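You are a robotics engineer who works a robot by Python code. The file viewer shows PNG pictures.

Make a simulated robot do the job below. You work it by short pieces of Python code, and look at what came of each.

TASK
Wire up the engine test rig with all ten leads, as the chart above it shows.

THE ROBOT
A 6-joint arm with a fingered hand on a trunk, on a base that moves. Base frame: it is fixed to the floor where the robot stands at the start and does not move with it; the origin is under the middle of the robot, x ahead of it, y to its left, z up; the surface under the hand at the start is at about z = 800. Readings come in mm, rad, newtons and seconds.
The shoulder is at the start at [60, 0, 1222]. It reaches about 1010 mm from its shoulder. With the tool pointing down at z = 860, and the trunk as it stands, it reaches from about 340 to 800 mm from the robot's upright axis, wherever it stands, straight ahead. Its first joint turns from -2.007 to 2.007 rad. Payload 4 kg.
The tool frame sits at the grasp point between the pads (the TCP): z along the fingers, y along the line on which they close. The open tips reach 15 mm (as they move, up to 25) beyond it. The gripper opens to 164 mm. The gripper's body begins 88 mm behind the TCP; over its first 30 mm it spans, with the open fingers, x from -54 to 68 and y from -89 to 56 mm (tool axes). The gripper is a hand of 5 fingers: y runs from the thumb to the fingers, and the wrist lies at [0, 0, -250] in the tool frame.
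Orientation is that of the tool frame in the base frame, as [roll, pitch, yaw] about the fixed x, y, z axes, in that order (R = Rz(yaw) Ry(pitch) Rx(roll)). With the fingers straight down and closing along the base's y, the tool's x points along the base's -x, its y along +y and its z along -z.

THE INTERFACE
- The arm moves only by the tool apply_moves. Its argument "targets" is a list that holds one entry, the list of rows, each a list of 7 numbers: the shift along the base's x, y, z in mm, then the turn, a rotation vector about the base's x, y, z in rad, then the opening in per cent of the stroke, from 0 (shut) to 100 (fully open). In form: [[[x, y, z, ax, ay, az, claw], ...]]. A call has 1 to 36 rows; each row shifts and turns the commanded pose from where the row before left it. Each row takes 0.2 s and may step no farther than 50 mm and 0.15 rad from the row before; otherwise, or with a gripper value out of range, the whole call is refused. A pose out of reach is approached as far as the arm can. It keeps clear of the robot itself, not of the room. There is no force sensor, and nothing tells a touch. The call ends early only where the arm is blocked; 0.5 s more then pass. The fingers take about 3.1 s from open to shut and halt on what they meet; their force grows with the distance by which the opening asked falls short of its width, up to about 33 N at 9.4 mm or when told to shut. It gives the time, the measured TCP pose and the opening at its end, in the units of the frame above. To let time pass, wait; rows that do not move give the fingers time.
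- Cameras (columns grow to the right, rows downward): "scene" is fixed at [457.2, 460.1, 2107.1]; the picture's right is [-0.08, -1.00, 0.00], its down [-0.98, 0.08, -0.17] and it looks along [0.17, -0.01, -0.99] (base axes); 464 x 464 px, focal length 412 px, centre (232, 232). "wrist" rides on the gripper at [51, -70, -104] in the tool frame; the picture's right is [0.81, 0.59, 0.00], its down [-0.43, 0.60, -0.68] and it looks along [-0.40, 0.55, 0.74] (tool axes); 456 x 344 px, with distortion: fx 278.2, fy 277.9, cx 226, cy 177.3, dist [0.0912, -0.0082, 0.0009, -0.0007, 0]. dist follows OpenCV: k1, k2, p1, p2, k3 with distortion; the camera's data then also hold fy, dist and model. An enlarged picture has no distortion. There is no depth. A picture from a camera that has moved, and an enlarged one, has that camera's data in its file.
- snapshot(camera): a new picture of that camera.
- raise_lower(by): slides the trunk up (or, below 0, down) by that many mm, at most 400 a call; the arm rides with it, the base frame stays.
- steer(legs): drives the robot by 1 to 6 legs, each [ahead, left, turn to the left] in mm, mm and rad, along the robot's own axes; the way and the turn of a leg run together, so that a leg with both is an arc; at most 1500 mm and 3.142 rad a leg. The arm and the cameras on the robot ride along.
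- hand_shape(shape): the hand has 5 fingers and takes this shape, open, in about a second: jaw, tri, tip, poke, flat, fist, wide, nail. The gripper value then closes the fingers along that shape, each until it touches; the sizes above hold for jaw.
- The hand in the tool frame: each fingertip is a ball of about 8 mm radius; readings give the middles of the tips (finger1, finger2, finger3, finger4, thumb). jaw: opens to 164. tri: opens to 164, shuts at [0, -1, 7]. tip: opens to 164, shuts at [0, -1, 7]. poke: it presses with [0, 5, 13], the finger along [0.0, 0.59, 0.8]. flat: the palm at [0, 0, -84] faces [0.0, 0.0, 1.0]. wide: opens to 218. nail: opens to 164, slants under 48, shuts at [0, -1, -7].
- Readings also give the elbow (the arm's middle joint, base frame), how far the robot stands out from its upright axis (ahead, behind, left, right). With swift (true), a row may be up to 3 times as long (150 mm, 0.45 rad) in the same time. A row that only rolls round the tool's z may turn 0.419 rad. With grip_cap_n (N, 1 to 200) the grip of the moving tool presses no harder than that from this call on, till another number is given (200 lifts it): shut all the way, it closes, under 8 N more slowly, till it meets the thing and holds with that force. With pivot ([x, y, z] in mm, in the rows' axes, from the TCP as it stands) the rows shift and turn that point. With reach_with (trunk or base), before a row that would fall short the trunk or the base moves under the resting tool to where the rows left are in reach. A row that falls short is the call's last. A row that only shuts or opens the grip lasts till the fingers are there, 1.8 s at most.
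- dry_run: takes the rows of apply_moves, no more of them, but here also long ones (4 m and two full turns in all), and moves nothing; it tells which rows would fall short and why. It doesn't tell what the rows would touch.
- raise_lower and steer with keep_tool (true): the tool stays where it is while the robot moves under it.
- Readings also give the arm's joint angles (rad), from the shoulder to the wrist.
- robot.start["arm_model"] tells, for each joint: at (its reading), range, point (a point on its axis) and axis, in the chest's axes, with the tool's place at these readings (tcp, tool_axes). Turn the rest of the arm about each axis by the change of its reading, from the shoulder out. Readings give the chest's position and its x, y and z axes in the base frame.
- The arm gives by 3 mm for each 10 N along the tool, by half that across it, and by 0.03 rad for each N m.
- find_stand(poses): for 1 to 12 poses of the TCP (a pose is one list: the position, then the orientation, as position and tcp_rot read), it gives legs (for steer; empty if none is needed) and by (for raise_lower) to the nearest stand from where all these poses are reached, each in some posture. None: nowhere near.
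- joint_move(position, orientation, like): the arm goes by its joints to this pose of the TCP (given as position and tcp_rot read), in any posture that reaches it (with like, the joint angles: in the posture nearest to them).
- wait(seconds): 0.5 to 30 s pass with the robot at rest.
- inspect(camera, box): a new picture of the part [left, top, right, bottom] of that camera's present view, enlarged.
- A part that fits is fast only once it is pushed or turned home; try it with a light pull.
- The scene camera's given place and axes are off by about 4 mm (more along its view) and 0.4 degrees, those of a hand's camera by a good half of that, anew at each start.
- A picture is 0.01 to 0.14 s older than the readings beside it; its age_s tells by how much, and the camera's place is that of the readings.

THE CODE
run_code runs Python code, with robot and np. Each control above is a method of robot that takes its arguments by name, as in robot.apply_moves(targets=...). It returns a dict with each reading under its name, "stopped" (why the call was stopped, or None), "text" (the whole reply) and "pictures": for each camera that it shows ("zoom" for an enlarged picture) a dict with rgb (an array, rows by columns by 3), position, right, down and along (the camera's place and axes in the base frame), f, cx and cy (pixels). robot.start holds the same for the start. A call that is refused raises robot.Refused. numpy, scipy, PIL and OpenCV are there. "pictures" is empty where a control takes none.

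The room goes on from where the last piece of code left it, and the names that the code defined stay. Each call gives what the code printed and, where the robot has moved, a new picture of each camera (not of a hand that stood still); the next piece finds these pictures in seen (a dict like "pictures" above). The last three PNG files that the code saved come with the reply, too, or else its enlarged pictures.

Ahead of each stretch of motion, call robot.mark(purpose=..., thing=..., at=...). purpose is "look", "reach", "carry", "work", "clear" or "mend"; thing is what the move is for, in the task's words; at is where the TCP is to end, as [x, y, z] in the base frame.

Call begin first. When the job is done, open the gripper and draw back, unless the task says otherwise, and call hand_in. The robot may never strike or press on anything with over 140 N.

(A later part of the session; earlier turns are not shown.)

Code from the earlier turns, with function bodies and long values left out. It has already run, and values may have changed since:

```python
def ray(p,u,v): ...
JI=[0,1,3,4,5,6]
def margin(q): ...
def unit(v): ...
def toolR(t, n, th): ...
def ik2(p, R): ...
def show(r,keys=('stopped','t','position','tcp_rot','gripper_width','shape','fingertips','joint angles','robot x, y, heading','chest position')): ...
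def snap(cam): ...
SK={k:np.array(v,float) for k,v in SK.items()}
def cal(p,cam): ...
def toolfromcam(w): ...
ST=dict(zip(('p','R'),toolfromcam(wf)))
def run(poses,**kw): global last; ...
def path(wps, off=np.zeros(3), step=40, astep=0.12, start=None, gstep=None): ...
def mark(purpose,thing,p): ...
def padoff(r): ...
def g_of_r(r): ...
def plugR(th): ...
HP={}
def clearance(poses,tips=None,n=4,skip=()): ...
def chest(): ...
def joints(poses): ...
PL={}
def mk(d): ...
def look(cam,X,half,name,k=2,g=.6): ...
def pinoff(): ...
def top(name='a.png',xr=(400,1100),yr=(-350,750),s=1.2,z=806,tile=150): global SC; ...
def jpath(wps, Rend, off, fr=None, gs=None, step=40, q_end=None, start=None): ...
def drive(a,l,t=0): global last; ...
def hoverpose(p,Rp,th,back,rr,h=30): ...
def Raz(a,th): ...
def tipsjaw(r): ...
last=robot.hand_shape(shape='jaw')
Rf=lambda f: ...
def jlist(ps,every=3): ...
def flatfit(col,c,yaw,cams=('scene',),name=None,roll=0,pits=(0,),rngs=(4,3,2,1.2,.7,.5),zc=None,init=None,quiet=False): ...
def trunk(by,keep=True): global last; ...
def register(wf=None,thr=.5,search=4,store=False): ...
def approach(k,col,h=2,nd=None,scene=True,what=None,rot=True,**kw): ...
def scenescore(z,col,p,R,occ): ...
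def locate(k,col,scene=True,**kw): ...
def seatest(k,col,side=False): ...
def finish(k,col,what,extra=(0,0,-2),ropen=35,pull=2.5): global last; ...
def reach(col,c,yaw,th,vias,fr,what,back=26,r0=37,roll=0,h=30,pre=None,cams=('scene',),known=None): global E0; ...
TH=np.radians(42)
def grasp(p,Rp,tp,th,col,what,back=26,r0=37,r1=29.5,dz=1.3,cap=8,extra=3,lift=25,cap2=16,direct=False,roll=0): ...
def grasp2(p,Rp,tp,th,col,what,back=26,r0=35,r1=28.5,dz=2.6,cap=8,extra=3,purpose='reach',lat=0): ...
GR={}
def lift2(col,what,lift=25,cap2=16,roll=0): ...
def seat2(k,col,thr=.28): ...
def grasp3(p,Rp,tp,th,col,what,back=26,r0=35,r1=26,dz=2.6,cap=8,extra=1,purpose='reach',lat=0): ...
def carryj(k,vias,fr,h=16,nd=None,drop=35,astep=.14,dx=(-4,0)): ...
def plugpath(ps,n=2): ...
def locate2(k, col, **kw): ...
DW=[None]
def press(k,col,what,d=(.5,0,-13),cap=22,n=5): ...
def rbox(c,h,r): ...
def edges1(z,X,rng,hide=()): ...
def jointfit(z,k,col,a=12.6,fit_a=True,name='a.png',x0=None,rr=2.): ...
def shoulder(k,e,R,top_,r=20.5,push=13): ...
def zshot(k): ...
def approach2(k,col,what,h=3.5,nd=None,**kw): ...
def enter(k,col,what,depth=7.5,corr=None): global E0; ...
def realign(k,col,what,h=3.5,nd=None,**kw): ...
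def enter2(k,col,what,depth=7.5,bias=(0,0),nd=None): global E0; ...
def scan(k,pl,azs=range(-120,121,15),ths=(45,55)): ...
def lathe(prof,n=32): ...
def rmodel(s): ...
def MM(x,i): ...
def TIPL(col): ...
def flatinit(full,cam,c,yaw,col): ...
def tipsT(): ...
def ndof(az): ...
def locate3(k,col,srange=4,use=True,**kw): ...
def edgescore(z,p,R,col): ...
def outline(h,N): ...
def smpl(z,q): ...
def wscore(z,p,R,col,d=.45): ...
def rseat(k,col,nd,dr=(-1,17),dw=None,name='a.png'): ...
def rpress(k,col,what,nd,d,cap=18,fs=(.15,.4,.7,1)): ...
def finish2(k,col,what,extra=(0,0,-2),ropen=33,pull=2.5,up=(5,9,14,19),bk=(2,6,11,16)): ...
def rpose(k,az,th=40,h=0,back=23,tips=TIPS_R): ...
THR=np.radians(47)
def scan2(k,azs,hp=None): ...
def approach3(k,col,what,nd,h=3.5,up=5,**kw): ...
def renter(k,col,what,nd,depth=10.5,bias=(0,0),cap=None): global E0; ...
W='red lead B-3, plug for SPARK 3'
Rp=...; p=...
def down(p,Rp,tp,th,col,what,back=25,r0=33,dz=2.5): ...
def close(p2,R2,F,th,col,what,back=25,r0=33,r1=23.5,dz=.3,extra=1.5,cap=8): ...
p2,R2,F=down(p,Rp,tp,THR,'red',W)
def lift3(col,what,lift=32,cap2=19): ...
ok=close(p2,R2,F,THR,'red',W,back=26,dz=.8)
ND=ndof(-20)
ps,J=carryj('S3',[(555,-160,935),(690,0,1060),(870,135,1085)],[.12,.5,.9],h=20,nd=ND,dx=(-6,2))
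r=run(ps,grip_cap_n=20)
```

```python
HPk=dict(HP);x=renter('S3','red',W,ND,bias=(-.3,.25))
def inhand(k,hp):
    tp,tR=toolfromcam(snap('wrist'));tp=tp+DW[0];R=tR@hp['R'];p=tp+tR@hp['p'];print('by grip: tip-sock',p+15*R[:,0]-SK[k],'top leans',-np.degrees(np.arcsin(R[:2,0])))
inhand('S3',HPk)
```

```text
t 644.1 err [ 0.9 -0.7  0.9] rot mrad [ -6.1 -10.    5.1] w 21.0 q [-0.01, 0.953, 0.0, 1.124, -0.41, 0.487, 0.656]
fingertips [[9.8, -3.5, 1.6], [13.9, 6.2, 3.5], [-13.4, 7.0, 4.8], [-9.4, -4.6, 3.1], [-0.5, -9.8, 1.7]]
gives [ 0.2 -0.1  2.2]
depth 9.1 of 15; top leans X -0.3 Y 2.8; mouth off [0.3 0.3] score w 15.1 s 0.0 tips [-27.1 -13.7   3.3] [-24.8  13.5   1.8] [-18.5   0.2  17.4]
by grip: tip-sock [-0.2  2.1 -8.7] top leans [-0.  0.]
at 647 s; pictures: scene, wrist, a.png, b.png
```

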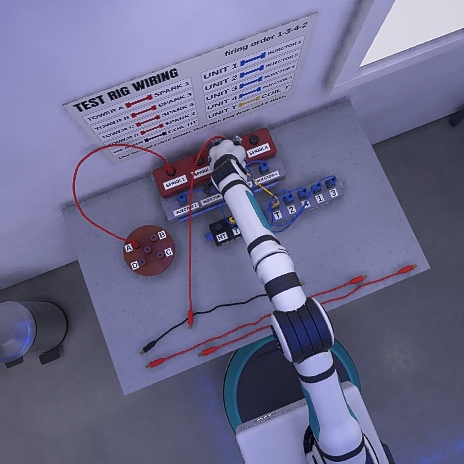

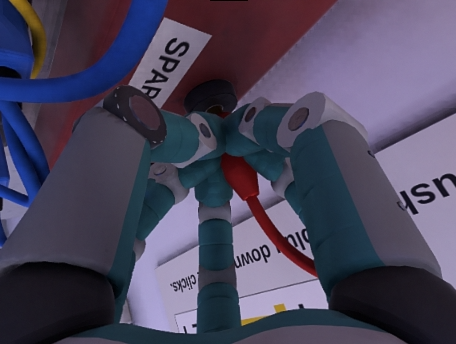

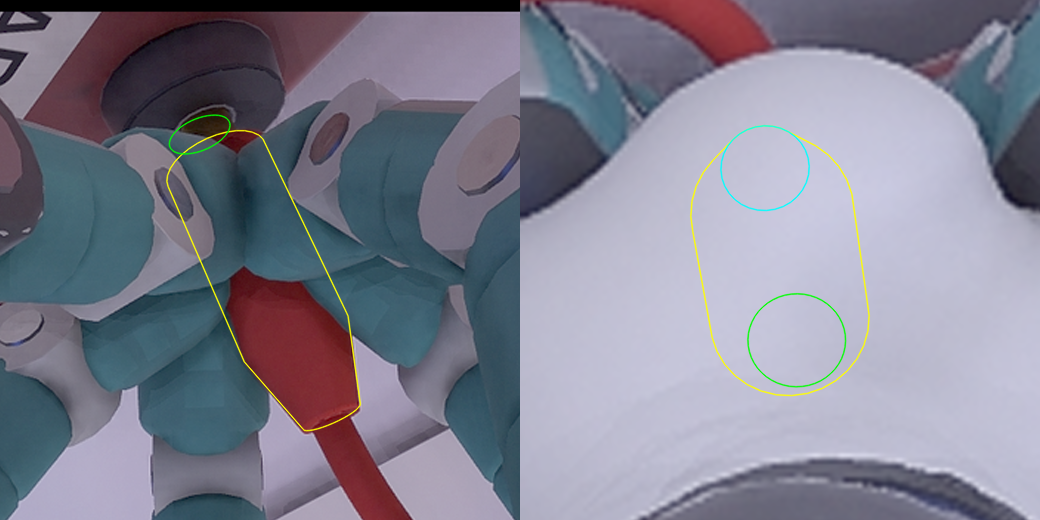

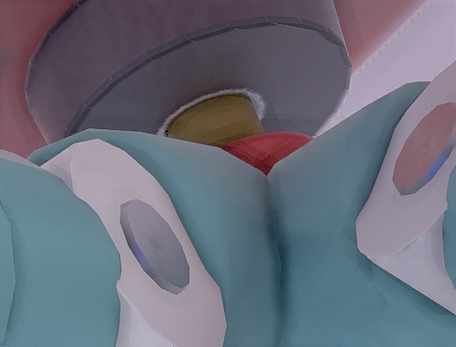

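```python
x=rpress('S3','red',W,ND,(.3,-.2,-15),cap=22,fs=(.12,.35,.6,.82,1));inhand('S3',HPk)
```

```text
t 648.3 err [ 0.7 -1.5  8.4] rot mrad [ -6.  -15.4   3. ] w 20.4 q [-0.01, 0.972, 0.0, 1.117, -0.424, 0.471, 0.672]
fingertips [[10.3, -3.8, 1.8], [12.7, 7.4, 4.2], [-13.4, 7.0, 4.8], [-8.7, -3.6, 2.8], [-0.3, -9.7, 2.6]]
gives [ 0.1 -0.9  9.7]
depth 15.3 of 15; top leans X -0.9 Y 3.1; mouth off [0.3 0.7] score w 15.3 s -0.0 tips [-26.3 -12.4   2. ] [-23.9  13.6   2. ] [-17.1   0.1  17. ]
by grip: tip-sock [ -0.3   2.  -15.7] top leans [-0.4  0.1]
at 651 s; pictures: scene, wrist, a.png
```

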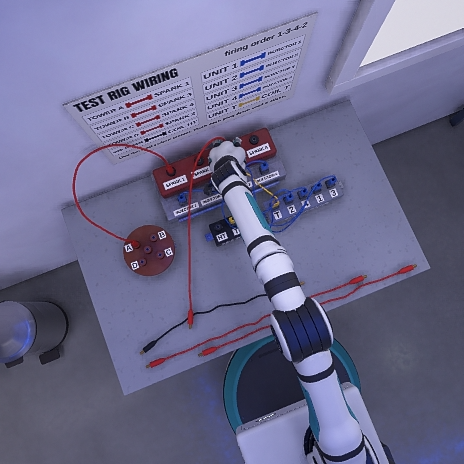

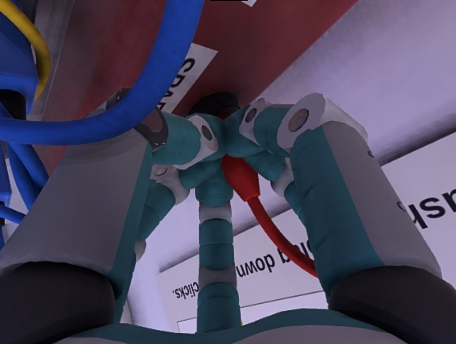

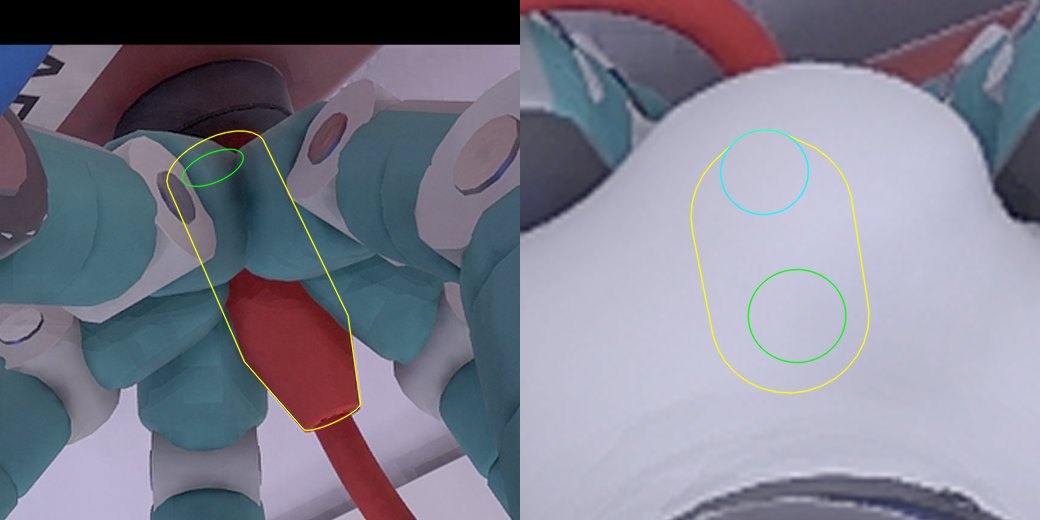

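```python
finish2('S3','red',W,extra=None,ropen=32,up=(6,10,15,20))
show(last,('fingertips',));x=rseat('S3','red',ND,dr=(10,18))
top('c.png',xr=(440,1100),yr=(-100,700),s=1.4,z=808)
```

```text
t 652.1 err [ 2.  -0.7 -1. ] rot mrad [-2.5 -2.8  4.2] w 18.6 q [-0.009, 0.962, 0.0, 1.119, -0.403, 0.487, 0.651]
pull gives [ 1.3 -0.2  0.3]
t 653.6 err [ 0.6 -1.8 -1.4] rot mrad [-2.9 -6.9  4.2] w 48.8 q [-0.016, 0.89, 0.0, 1.206, -0.424, 0.475, 0.677]
fingertips [[29.4, -10.0, 6.6], [20.2, 31.1, 5.3], [-19.4, 26.2, 7.0], [-29.6, -9.5, 7.2], [-0.4, -31.2, 7.5]]
depth 17.1 of 15; top leans X 3.3 Y 0.8; mouth off [1. 1.] score w 36.4 s 0.2 tips [-60.1 -17.7   2. ] [-53.7  21.7   4.5] [-18.3   1.1  49. ]
at 654 s; pictures: scene, wrist, b.png, a.png, c.png
```

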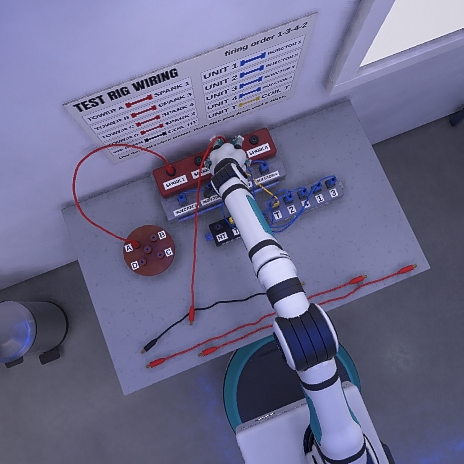

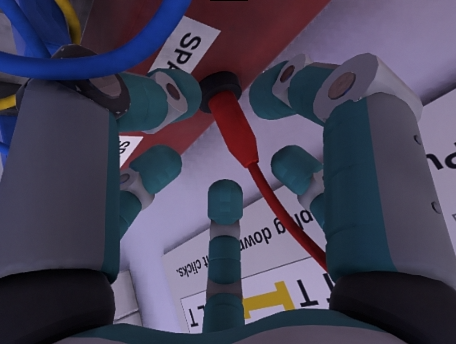

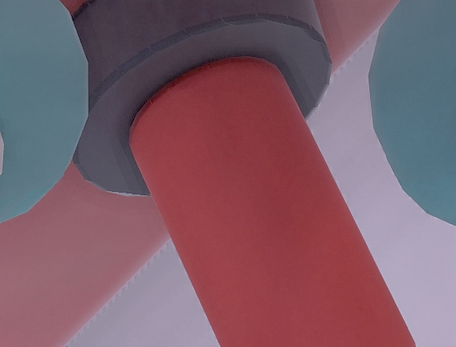

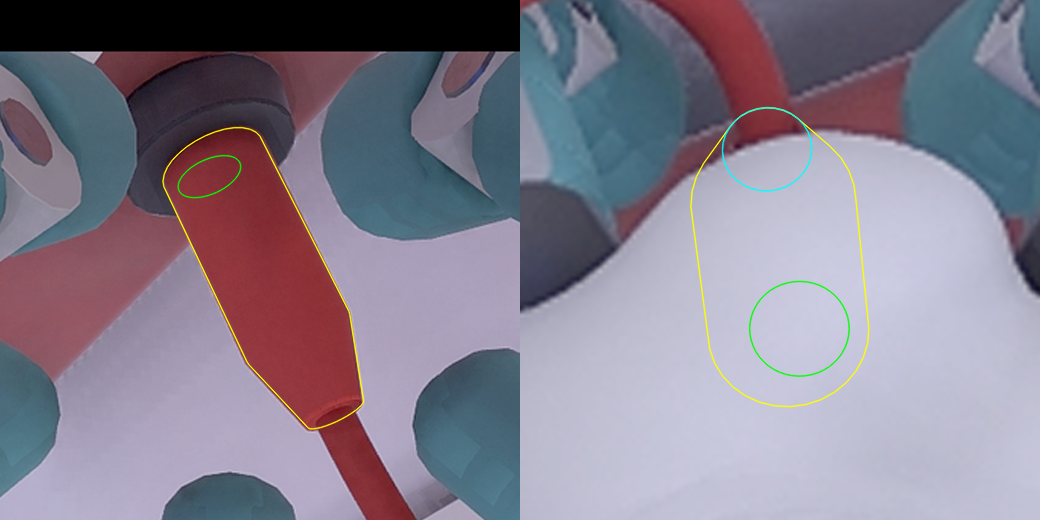

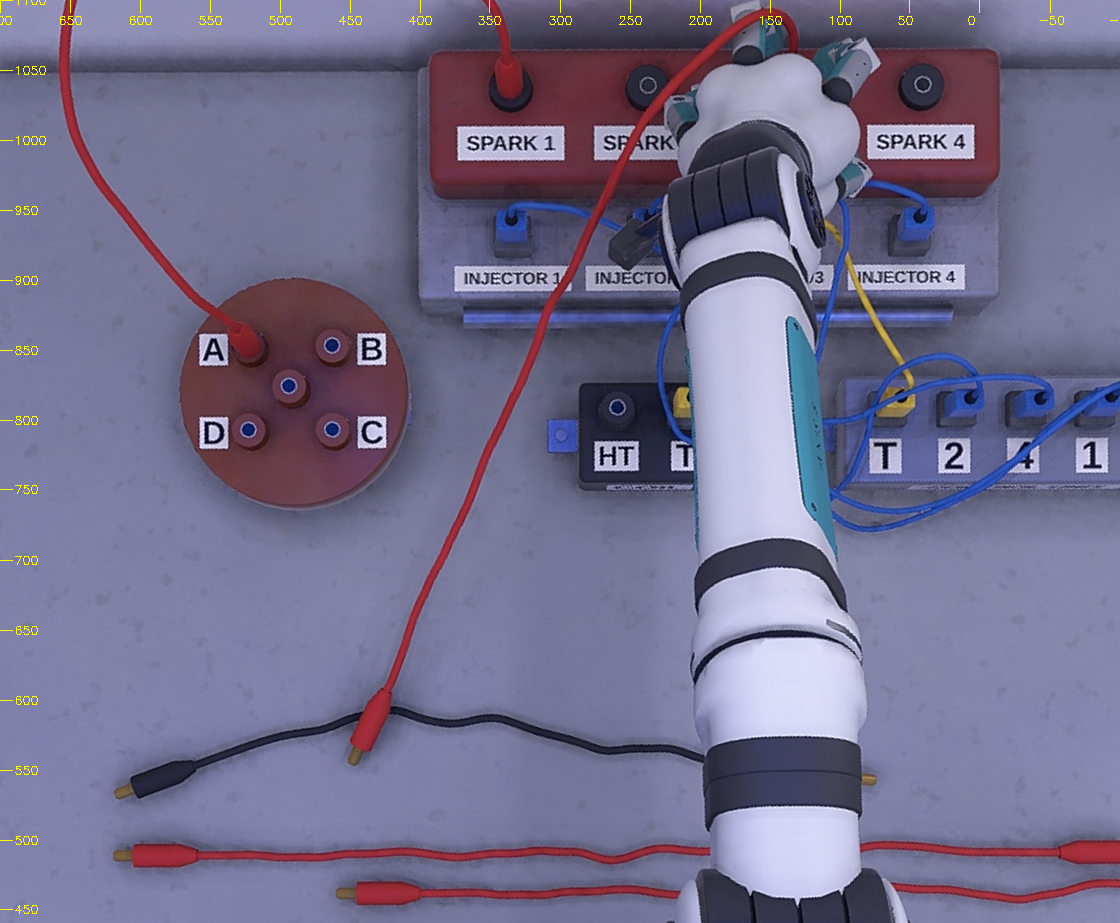

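```python
W='red lead B-3, plug for TOWER B'
cur=ST['p']+ST['R']@padoff(32);b=-ST['R'][:,2]
def flat2(col,c,yaw,cam,zs=(808,810,812),pits=(-8,0,8,14),name='c.png'):
    # scene or wrist fit for a plug that may lie on a cable
    return flatfit(col,c,np.radians(yaw),cams=(cam,),pits=pits,name=name)
pS,RS=flat2('red',(585,428),157,'scene')
pS[2]=808
p,Rp,tp=reach('red',(585,428),157,TH,[(780,270,1050),(650,390,950)],[.3,.8],W,r0=33,back=25,h=34,pre=[cur+b*60+[0,-8,5]],known=(pS,RS))
p,Rp=flatfit('red',p[:2]-20*Rp[:2,0],np.arctan2(Rp[1,0],Rp[0,0]),cams=('wrist',),pits=(-8,0,8,14),name='b.png',zc=810)
```

```text
flat red [565.8 438.1 808. ] yaw 158.2 pitch 0.1 roll 0.0 q 67 112
{'err': np.float64(0.0), 'margin': np.float64(0.07), 'j6min': np.float64(0.49), 'dq': np.float64(0.1), 'end': [-0.3, 0.89, 0.0, 1.55, 0.44, 1.34, 0.43]} 19 [('plugS3', (32.2, 'f2', 0)), ('table', (34.5, 'f2', 17)), ('plugI3', (38.7, 'f5', 0)), ('cover', (48.5, 'f5', 0))] down: [('table', (0.5, 'f2', 0)), ('cap', (55.5, 'palm', 0)), ('TC', (76.7, 'palm', 0)), ('TD', (107.8, 'palm', 0))]
t 658.7 err [ 0.8 -1.  -1.5] rot mrad [ 6.7 -7.5  1. ] w 48.5 q [-0.297, 0.881, 0.0, 1.559, 0.442, 1.332, 0.415]
flat red [582.1 450.2 807.9] yaw 131.8 pitch -2.5 roll -0.0 q 25 29
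flat red [587.  449.8 810. ] yaw 128.9 pitch -3.8 roll -0.0 q 24 31
at 659 s; pictures: scene, wrist, c.png, a.png, b.png
```

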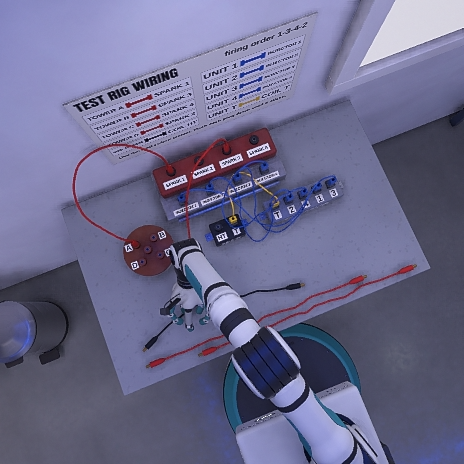

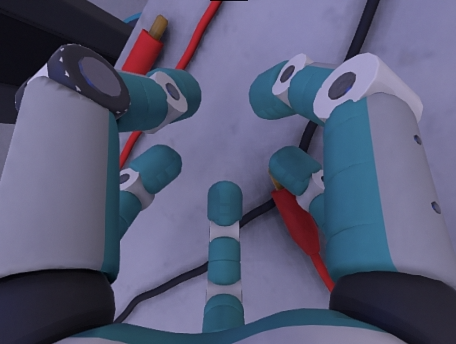

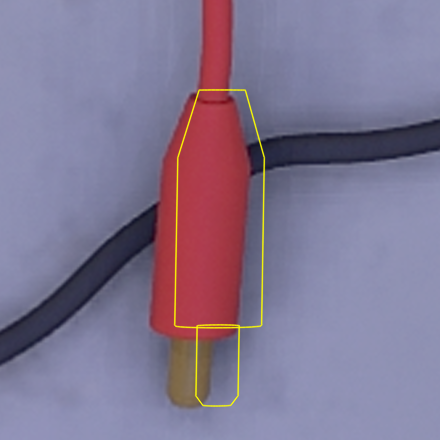

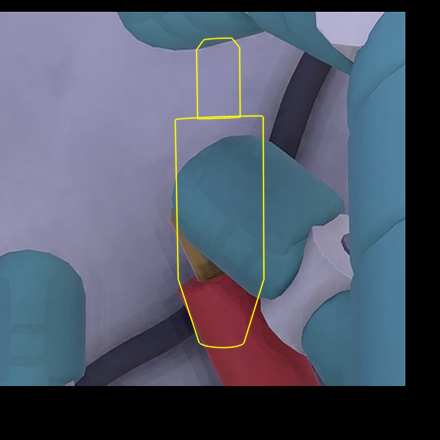

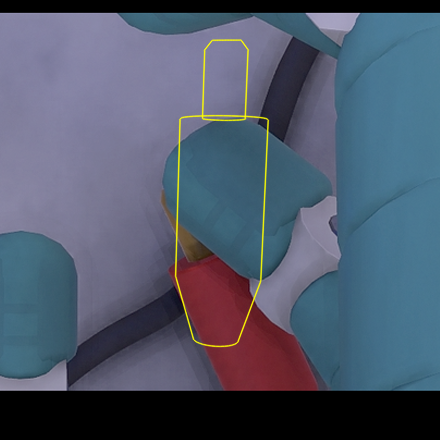

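```python
w=cal(snap('wrist'),'wrist')
def onz(w,u,v,z): o,d=ray(w,u,v);return o+d*(z-o[2])/d[2]
a=onz(w,284,195,812);b_=onz(w,316,256,807);print(a,b_,np.linalg.norm(a-b_));yw=np.arctan2(*(a-b_)[1::-1]);t=unit((a-b_)*[1,1,0])
p,Rp=flatfit('red',(a-20*t)[:2],yw,cams=('wrist',),pits=(-10,-4,0),name='b.png',zc=811)
look('wrist',p-Rp[:,0]*16,55,'a.png',2,.7);tp,tR=toolfromcam(snap('wrist'))
```

```text
[606.2 425.5 812. ] [647.1 408.8 807. ] 44.415737479549556
flat red [602.4 429.  814.1] yaw 155.1 pitch -6.7 roll 0.0 q 137 137
at 659 s; pictures: b.png, a.png
```

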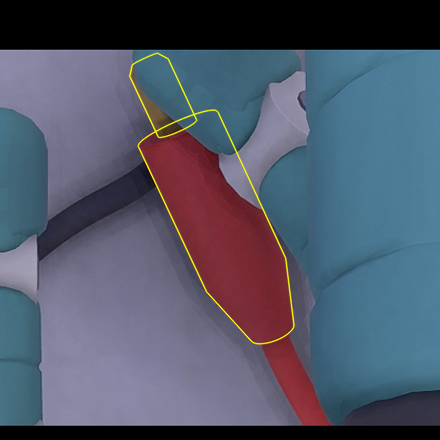

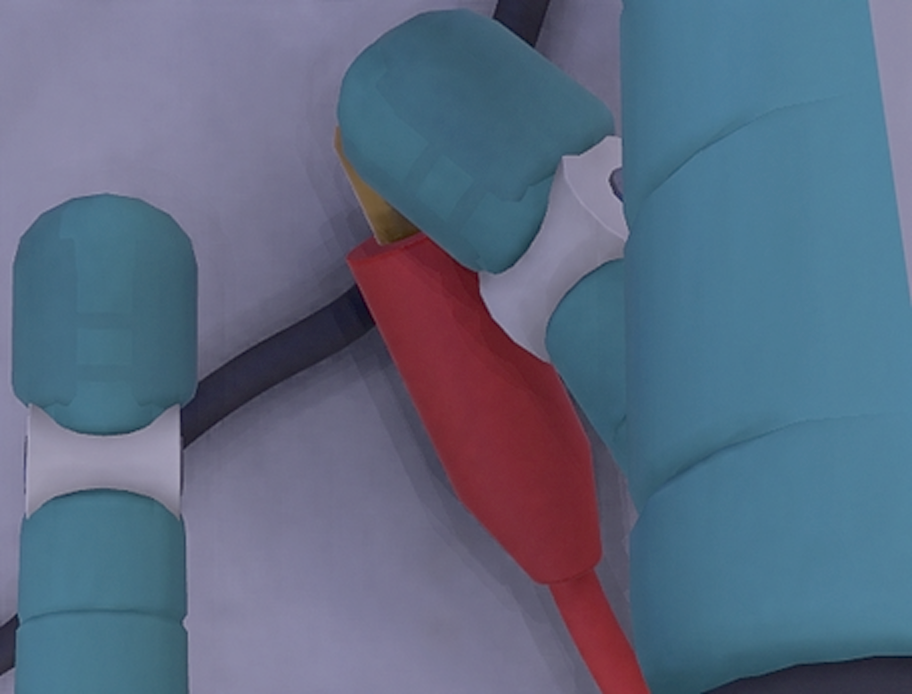

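```python
c0,Rc0=chest()
for th in (42,47):
    R=toolR(Rp[:,0]*[1,1,0],[0,0,1],np.radians(th));pp=p-25*Rp[:,0]-R@padoff(28)
    for dz in (0,60,100,140):
        for h in (0,35):
            q,e=ik2(Rc0.T@(pp+[0,0,h]-c0-[0,0,dz]),Rc0.T@R);print(th,dz,h,q[JI].round(2).tolist(),'%.2f'%margin(q),end=' | ')
        print(clearance([(pp,R,0)],tipsjaw(33),2))
```

```text
42 0 0 [-0.25, 1.02, 1.39, 0.44, 1.36, 0.44] 0.05 | 42 0 35 [-0.25, 0.95, 1.42, 0.44, 1.4, 0.46] 0.01 | [('table', (0.5, 'f2', 0)), ('cap', (35.1, 'palm', 0))]
42 60 0 [-0.25, 1.15, 1.32, 0.45, 1.31, 0.41] 0.11 | 42 60 35 [-0.25, 1.07, 1.37, 0.45, 1.34, 0.43] 0.08 | [('table', (0.5, 'f2', 0)), ('cap', (35.1, 'palm', 0))]
42 100 0 [-0.25, 1.24, 1.26, 0.45, 1.28, 0.4] 0.13 | 42 100 35 [-0.25, 1.16, 1.32, 0.45, 1.3, 0.41] 0.11 | [('table', (0.5, 'f2', 0)), ('cap', (35.1, 'palm', 0))]
42 140 0 [-0.25, 1.34, 1.18, 0.46, 1.26, 0.39] 0.15 | 42 140 35 [-0.25, 1.25, 1.25, 0.45, 1.28, 0.4] 0.13 | [('table', (0.5, 'f2', 0)), ('cap', (35.1, 'palm', 0))]
47 0 0 [-0.24, 1.08, 1.31, 0.47, 1.46, 0.43] -0.05 | 47 0 35 [-0.24, 1.01, 1.35, 0.47, 1.5, 0.45] -0.08 | [('table', (0.2, 'f2', 0)), ('cap', (29.3, 'palm', 0))]
47 60 0 [-0.24, 1.21, 1.23, 0.47, 1.42, 0.41] -0.00 | 47 60 35 [-0.24, 1.13, 1.28, 0.47, 1.44, 0.42] -0.03 | [('table', (0.2, 'f2', 0)), ('cap', (29.3, 'palm', 0))]
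47 100 0 [-0.24, 1.31, 1.16, 0.47, 1.4, 0.4] 0.02 | 47 100 35 [-0.24, 1.22, 1.23, 0.47, 1.41, 0.41] 0.00 | [('table', (0.2, 'f2', 0)), ('cap', (29.3, 'palm', 0))]
47 140 0 [-0.24, 1.41, 1.07, 0.47, 1.38, 0.39] 0.03 | 47 140 35 [-0.24, 1.32, 1.15, 0.47, 1.39, 0.4] 0.02 | [('table', (0.2, 'f2', 0)), ('cap', (29.3, 'palm', 0))]
at 659 s; pictures: none, as the robot has not moved
```

```python
th=np.radians(41)
def down(p,Rp,tp,th,col,what,back=25,r0=33,dz=2.5,over=12):
    R=toolR(Rp[:,0]*[1,1,0],[0,0,1],th);e=ST['p']-tp;pin=p-Rp[:,0]*back+[0,0,dz]+e;g=g_of_r(r0)
    ps=path([(pin+[0,0,over],R,g,14),(pin,R,g,6)],off=padoff(r0));J=joints(ps);print(J,clearance(ps,tipsjaw(r0),2));assert J['margin']>.01
    mark('reach',what,ps[-1][0]);r=run(ps)
    pit=-np.degrees(np.arcsin(Rp[2,0]))
    p2,R2=flatfit(col,p[:2]-20*Rp[:2,0],np.arctan2(Rp[1,0],Rp[0,0]),cams=('wrist',),name='b.png',pits=(pit,),zc=p[2],rngs=(3,2,1.2,.7,.5))
    F=tipsT();print('tips in plug frame',R2.T@(F[1]-p2),R2.T@(F[2]-p2),'tips z',F[1:3,2]);return p2,R2,F
p2,R2,F=down(p,Rp,tp,th,'red',W,back=26,dz=1.5,over=24)
```

```text
{'err': np.float64(0.0), 'margin': np.float64(0.05), 'j6min': np.float64(1.34), 'dq': np.float64(0.04), 'end': [-0.26, 0.99, 0.0, 1.42, 0.44, 1.34, 0.45]} [('table', (6.0, 'f2', 7)), ('cap', (39.0, 'palm', 7))]
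t 660.6 err [ 0.4  0.2 -1.5] rot mrad [ -4.6 -10.   -1.7] w 48.5 q [-0.264, 0.981, 0.0, 1.438, 0.44, 1.328, 0.445]
flat red [603.1 429.5 814.3] yaw 155.1 pitch -6.7 roll 0.0 q 207 207
tips in plug frame [-24.4 -17.9   1.7] [-25.2  19.7   1.3] tips z [813.2 812.6]
at 661 s; pictures: scene, wrist, b.png
```

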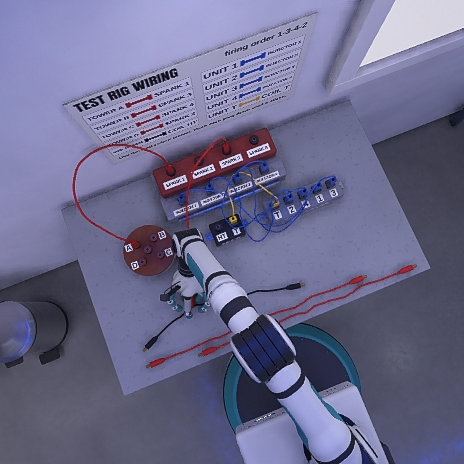

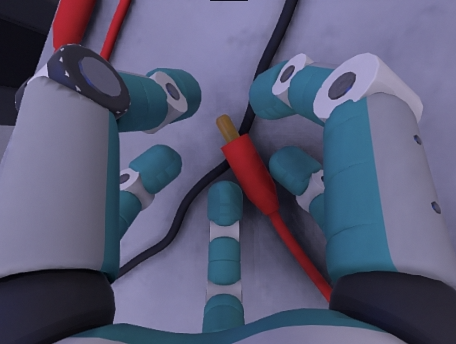

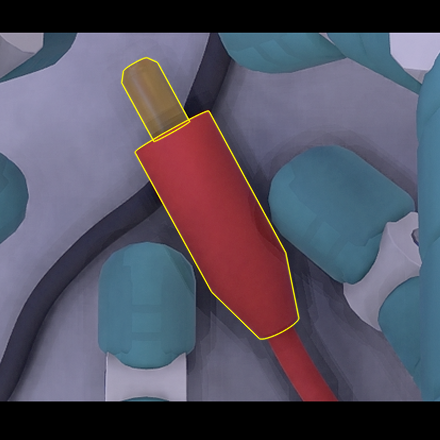

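```python
ok=close(p2,R2,F,th,'red',W,back=26,dz=0,extra=1)
GR['th']=np.radians(41)
if ok: lift3('red',W,cap2=20,lift=30)
else: look('wrist',p-Rp[:,0]*16,45,'a.png',1,.6)
scan2('TB',(20,35,50,65))
```

```text
correction [ 1.3  0.4 -1.6]
t 667.6 err [ 0.4 -1.5 -1. ] rot mrad [ -4.6 -10.   -1.7] w 32.6 q [-0.257, 1.009, 0.0, 1.407, 0.436, 1.332, 0.443]
fingertips [[12.6, -3.7, 2.4], [15.1, 13.8, 2.2], [-13.2, 11.9, 3.1], [-11.8, -3.9, 0.8], [-0.2, -18.1, 3.6]]
squeeze on: True
t 668.9 err [ 0.9 -0.4 -0.3] rot mrad [ -4.6 -10.   -1.7] w 31.5 q [-0.258, 0.948, 0.0, 1.429, 0.433, 1.367, 0.461]
fingertips [[11.7, -4.7, 0.8], [13.3, 9.7, 2.1], [-13.0, 7.8, 1.7], [-11.1, -5.2, 1.3], [-0.5, -11.5, -1.4]]
theta 40.6 yaw 0.7 roll -0.0 q 94/94 tips [-26.9 -13.1   0.5] [-26.   13.2   2.1] [-13.2   0.9  17. ] dw [0. 0. 0.] []
[599.2 433.6 850. ]
TB 20 [-0.37, 0.72, 1.83, -3.08, 0.28, 3.08] -0.21 [('TC', (1.3, 'f5', 0)), ('TM', (5.2, 'f1', 0)), ('cap', (6.8, 'f5', 0))] open [('TC', (8.2, 'f5', 0))]
TB 35 [-0.27, 0.74, 1.8, 2.3, 0.34, -2.57] 0.43 [('cap', (6.8, 'f5', 0)), ('TM', (7.9, 'f1', 0)), ('TC', (13.4, 'f5', 0))] open [('TC', (17.7, 'f5', 0))]
TB 50 [-0.19, 0.78, 1.71, 1.73, 0.51, -2.25] 0.75 [('cap', (8.2, 'f5', 0)), ('TC', (13.3, 'f1', 0)), ('TM', (13.4, 'f1', 0))] open [('cap', (18.8, 'f5', 0))]
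TB 65 [-0.13, 0.86, 1.55, 1.38, 0.71, -2.13] 0.70 [('cap', (9.1, 'f5', 0)), ('TC', (14.7, 'f1', 0)), ('TM', (18.6, 'f1', 0))] open [('cap', (19.2, 'f5', 0))]
at 669 s; pictures: scene, wrist, a.png
```

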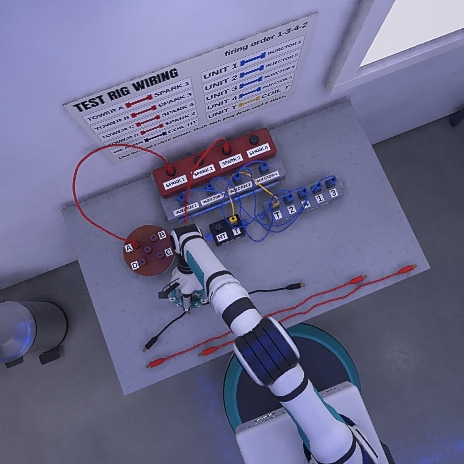

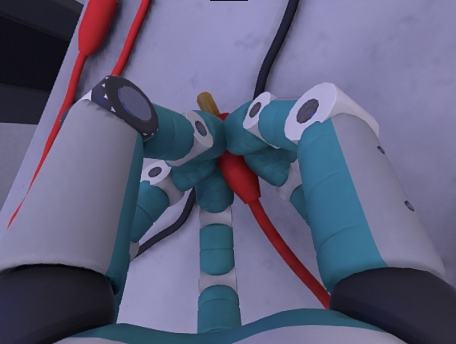

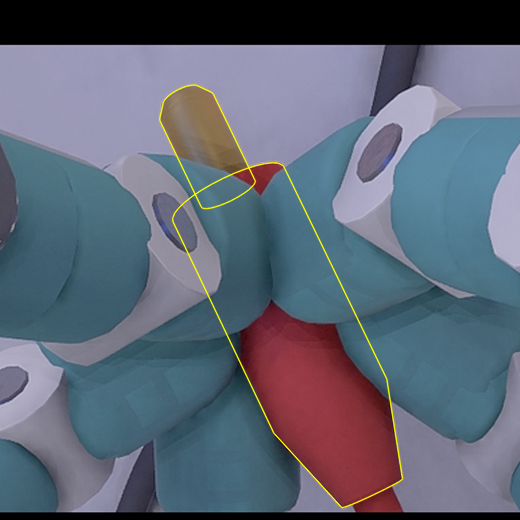

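```python
ND=ndof(48)
ps,J=carryj('TB',[(605,470,950),(690,535,1030),(790,490,1020)],[.2,.6,.92],h=18,nd=ND,dx=(-3,4));plugpath(ps,3);jlist(ps,3)
assert J['margin']>.03 and J['j6min']>.2
mark('carry',W,ps[-1][0]);r=run(ps);show(r,('fingertips',))
PL['dw']=np.zeros(3);locate3('TB','red',ths=(-4,3,10))
top('c.png',xr=(440,1150),yr=(-100,750),s=1.25,z=880)
```

```text
{'err': np.float64(0.0), 'margin': np.float64(0.06), 'j6min': np.float64(0.47), 'dq': np.float64(0.23), 'end': [-0.2, 0.71, 0.0, 1.74, 1.69, 0.47, -2.17]} 21 [('TB', (37.6, 'f5', 19)), ('plugTA', (38.1, 'f2', 19)), ('TM', (40.1, 'f1', 19)), ('cap', (40.2, 'f5', 19))] seated: [('TB', (8.2, 'f5', 0)), ('cap', (9.8, 'f5', 0)), ('TM', (14.0, 'f1', 0)), ('TC', (15.2, 'f1', 0))]
[582. 445. 863.] [-0.9  0.4 -0. ]
[569. 476. 928.] [-0.9  0.3 -0.1]
[596. 502. 958.] [-0.9  0.3 -0.4]
[637. 528. 981.] [-0.7  0.2 -0.6]
[691. 536. 993.] [-0.5  0.2 -0.8]
[773. 502. 980.] [-0.1  0.1 -1. ]
[835. 457. 925.] [-0.  0. -1.]
[837. 454. 899.] [-0.  0. -1.]
0 [-0.26, 0.91, 1.46, 0.46, 1.35, 0.4] 0.0
3 [-0.26, 0.67, 1.7, 0.64, 1.22, 0.02] 0.0
6 [-0.28, 0.53, 1.79, 0.78, 1.05, -0.32] 0.0
9 [-0.29, 0.47, 1.85, 0.98, 0.9, -0.75] 0.0
12 [-0.28, 0.46, 1.86, 1.22, 0.76, -1.24] 0.0
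15 [-0.25, 0.5, 1.86, 1.49, 0.57, -1.81] 0.0
18 [-0.21, 0.66, 1.75, 1.61, 0.47, -2.08] 0.0
t 673.6 err [-0.1 -0.5  0.5] rot mrad [ 3.6 -1.5  2.4] w 31.5 q [-0.195, 0.707, 0.0, 1.742, 1.696, 0.482, -2.178]
fingertips [[10.8, -3.5, 1.1], [13.8, 9.1, 0.9], [-13.3, 9.2, 0.9], [-10.7, -5.4, 0.4], [-0.5, -11.5, -1.4]]
reg ['TM', 'TB'] [ 0.4 -0.6  0.2] own rim [ 0.6 -0.7  0.4] 0.64
scene s 0.5 [4.7, 5.0, 5.4, 5.9, 6.4, 6.9, 7.6, 8.8, 10.6, 12.2, 12.1, 11.4, 9.2, 6.5, 5.1, 4.1, 3.5] sd [0.8, 0.42, -0.44]
theta 45.1 yaw 0.8 roll -0.0 q 99/99 tips [-27.3 -13.5   1. ] [-27.8  13.6   0.9] [-14.6   0.9  17.2] dw [ 0.8 -0.4  0. ] []
  tip-sock [ 2.2  1.  18.1] lean [3.  3.8] twist 48.0 pin-sock [-0.7 -2.5 60.4]
at 678 s; pictures: scene, wrist, a.png, b.png, c.png
```

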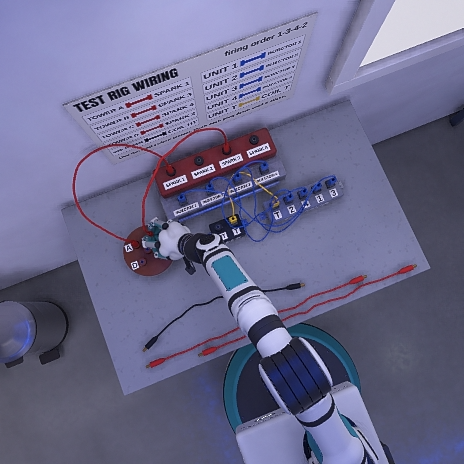

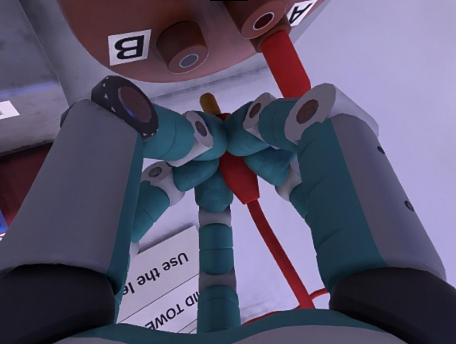

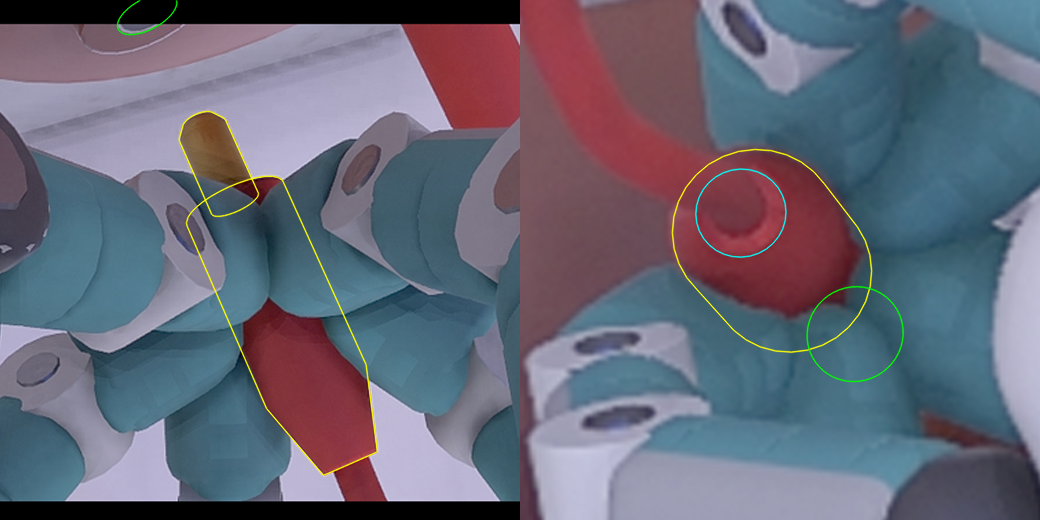

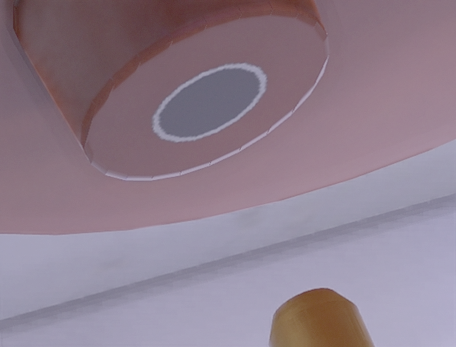

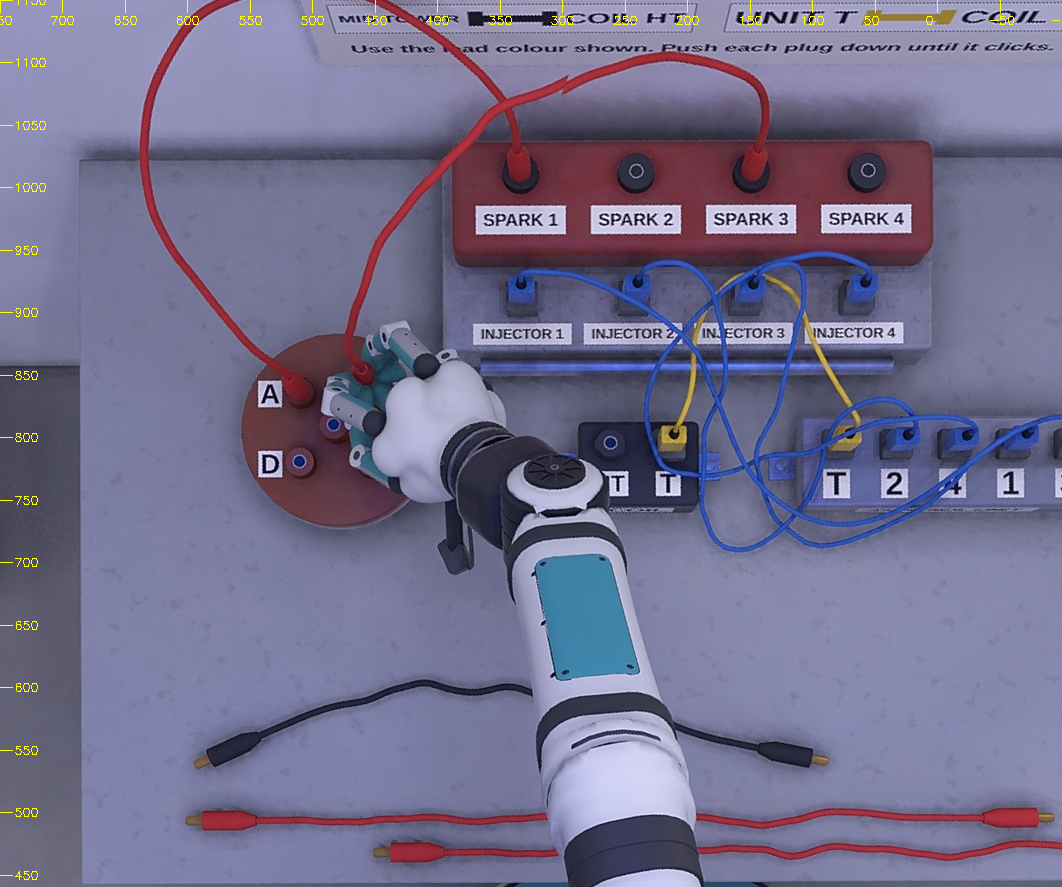

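```python
approach3('TB','red',W,ND,ths=(0,4))
```

```text
{'err': np.float64(0.0), 'margin': np.float64(0.84), 'j6min': np.float64(0.42), 'dq': np.float64(0.15), 'end': [-0.22, 0.73, 0.0, 1.69, 1.49, 0.42, -1.96]} [('TB', (25.6, 'f5', 3)), ('TM', (28.0, 'f1', 3)), ('cap', (31.9, 'f5', 3)), ('TC', (32.8, 'f5', 3))]
t 679.8 err [ 1.  -0.2 -0.7] rot mrad [ 3.7 -3.8  2.7] w 31.5 q [-0.216, 0.726, 0.0, 1.702, 1.511, 0.422, -1.995]
fingertips [[10.8, -3.5, 1.1], [13.9, 7.7, 1.4], [-13.3, 9.2, 0.9], [-10.5, -4.0, 0.1], [-0.5, -11.5, -1.4]]
reg ['TM', 'TB'] [-0.1  0.5  0.2] own rim [-0.1  0.4  0.2] 0.59
scene s 1.0 [4.3, 4.6, 4.9, 5.3, 5.8, 6.4, 7.3, 8.3, 10.0, 11.4, 11.7, 11.2, 9.1, 6.4, 5.0, 4.1, 3.5] sd [0.81, 0.42, -0.42]
theta 46.2 yaw 0.8 roll -0.0 q 96/98 tips [-25.9 -13.6   1.4] [-27.6  13.6   0.7] [-14.8   1.   17.2] dw [ 0.7  0.9 -0.2] []
  tip-sock [ 0.8 -0.1  3.1] lean [0.9 0.7] twist 48.0 pin-sock [-0.5 -1.4 44.8]
at 682 s; pictures: scene, wrist, a.png, b.png
```

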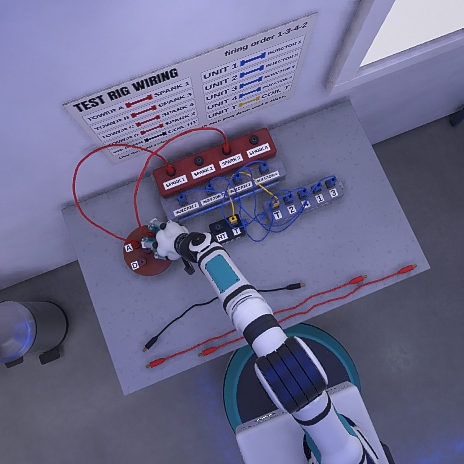

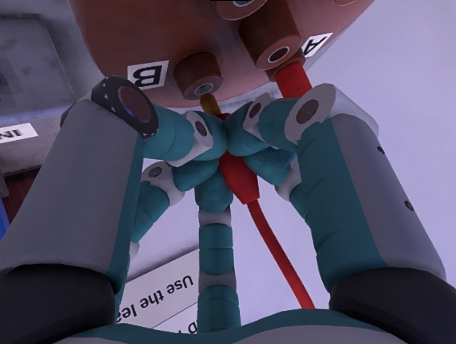

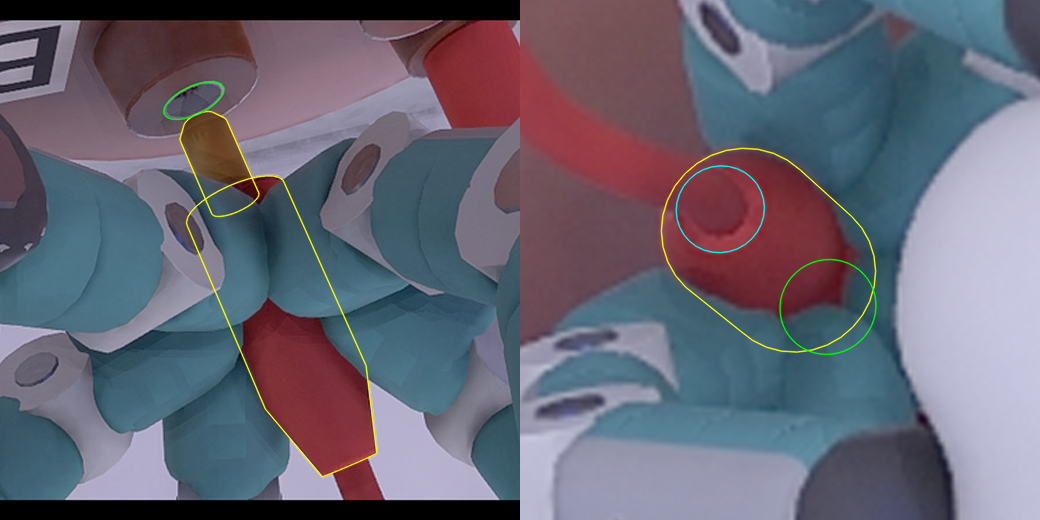

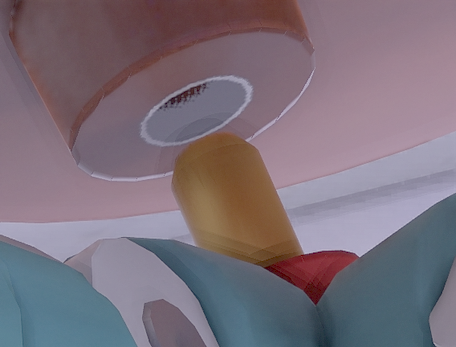

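```python
HPk=dict(HP);x=renter('TB','red',W,ND);inhand('TB',HPk)
```

```text
t 683.3 err [1.8 0.2 1.5] rot mrad [ 3.1 -3.3  1.2] w 31.6 q [-0.222, 0.75, 0.0, 1.686, 1.484, 0.41, -1.967]
fingertips [[11.3, -3.9, 0.3], [14.2, 9.2, 1.1], [-13.3, 9.2, 0.9], [-10.4, -3.7, 1.1], [-0.5, -11.5, -1.4]]
gives [0.8 0.4 2.2]
depth 10.4 of 15; top leans X -0.5 Y 1.3; mouth off [0.2 0.8] score w 14.8 s 8.1 tips [-27.3 -14.1   0.6] [-27.3  13.4   0.7] [-14.5   0.5  17.2]
by grip: tip-sock [ -0.3   1.6 -10.6] top leans [-0.1  0.2]
at 686 s; pictures: scene, wrist, a.png, b.png
```

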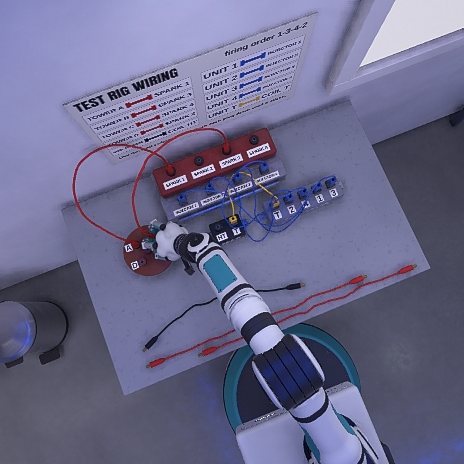

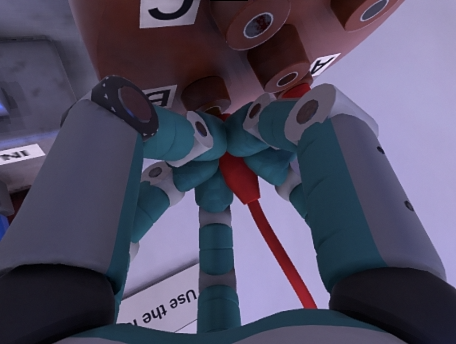

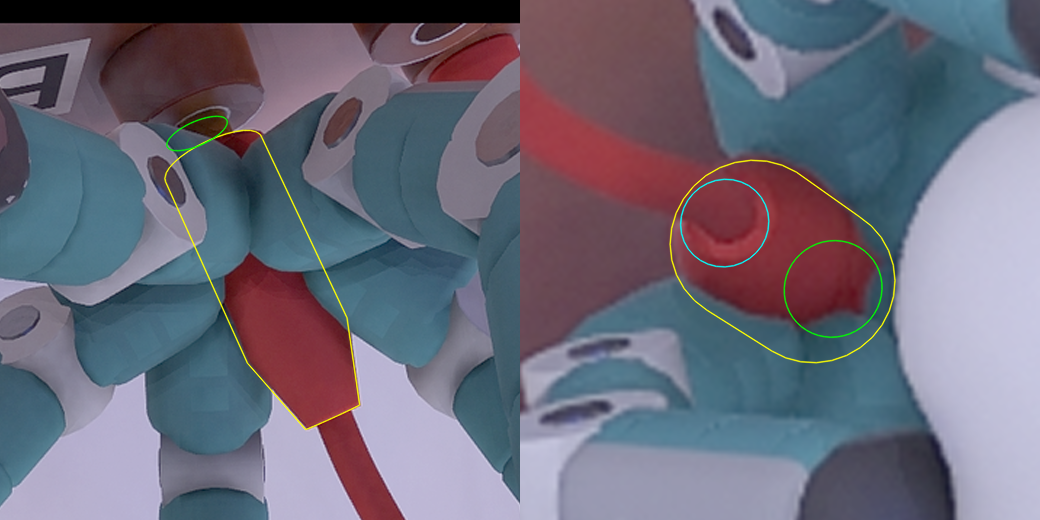

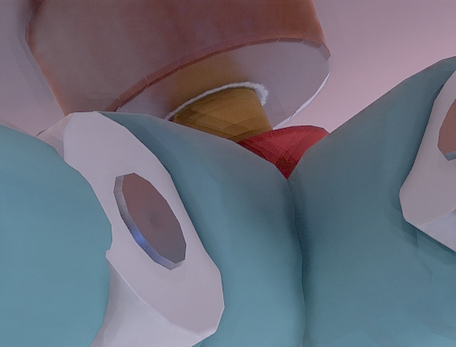

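```python
x=rpress('TB','red',W,ND,(0,-.4,-15),cap=22,fs=(.12,.35,.6,.82,1));inhand('TB',HPk)
```

```text
t 687.3 err [ 0.1 -1.2  8.6] rot mrad [  7.1 -12.3   3.4] w 30.5 q [-0.218, 0.771, 0.0, 1.682, 1.536, 0.415, -2.025]
fingertips [[10.9, -2.7, 0.3], [12.5, 9.5, 0.1], [-13.3, 9.2, 0.9], [-11.6, -2.3, 0.4], [0.0, -9.5, -1.2]]
gives [-0.9 -1.   9.3]
depth 16.5 of 15; top leans X -1.0 Y -0.5; mouth off [0.8 0.2] score w 13.9 s 11.0 tips [-26.6 -12.3   1.4] [-26.1  13.5   1.1] [-14.7   0.3  16.2]
by grip: tip-sock [  0.3  -0.2 -18.1] top leans [-0.4 -0.1]
at 688 s; pictures: scene, wrist, a.png
```

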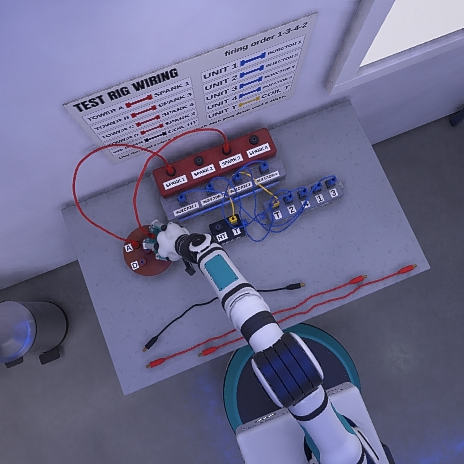

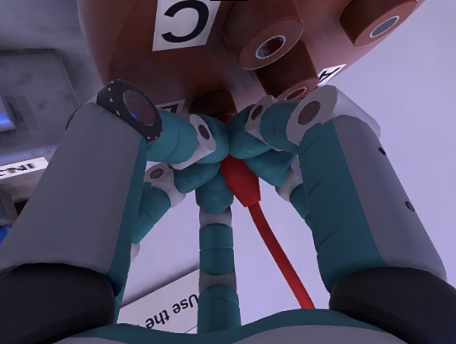

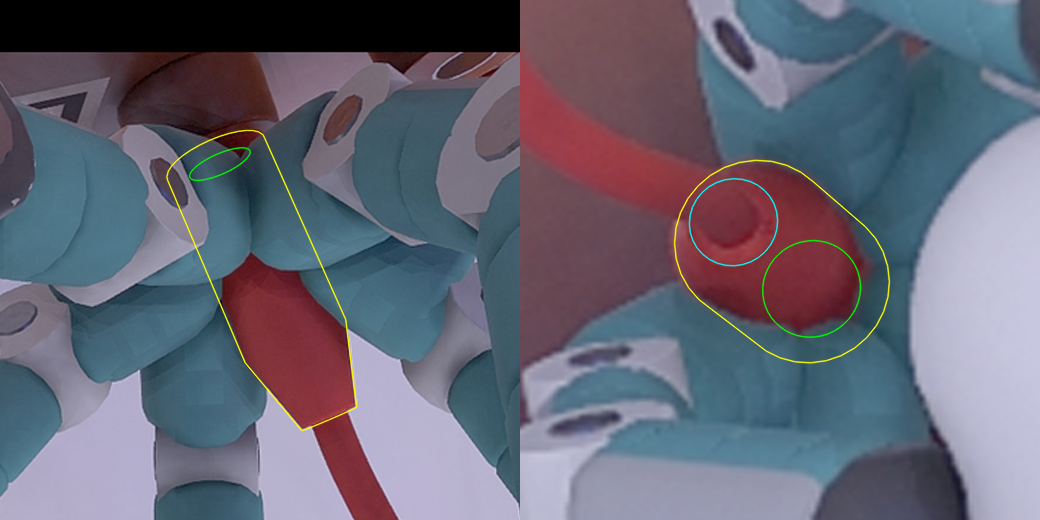

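```python
finish2('TB','red',W,extra=None,ropen=32,up=(7,12,18,23),pull=3)
show(last,('fingertips',));x=rseat('TB','red',ND,dr=(10,18))
top('c.png',xr=(440,1100),yr=(-300,750),s=1.2,z=808)
```

```text
t 688.8 err [ 1.1 -0.6 -3.4] rot mrad [ 3.1 -3.3  2.2] w 32.9 q [-0.22, 0.756, 0.0, 1.691, 1.501, 0.41, -1.986]
pull gives [ 0.1 -0.4 -2.7]
t 690.3 err [-0.3 -1.2 -0.2] rot mrad [ 3.3 -6.1  2.2] w 47.2 q [-0.202, 0.689, 0.0, 1.745, 1.468, 0.424, -1.967]
fingertips [[29.8, -10.0, 6.6], [19.6, 25.7, 6.4], [-18.9, 26.1, 7.2], [-29.6, -10.5, 6.5], [-0.4, -32.3, 7.2]]
depth 16.6 of 15; top leans X -3.8 Y -1.7; mouth off [0.3 1.4] score w 34.6 s 5.1 tips [-57.4 -18.2  -0.2] [-56.4  20.2  -1.1] [-19.2   1.2  43.8]
at 690 s; pictures: scene, wrist, b.png, a.png, c.png
```

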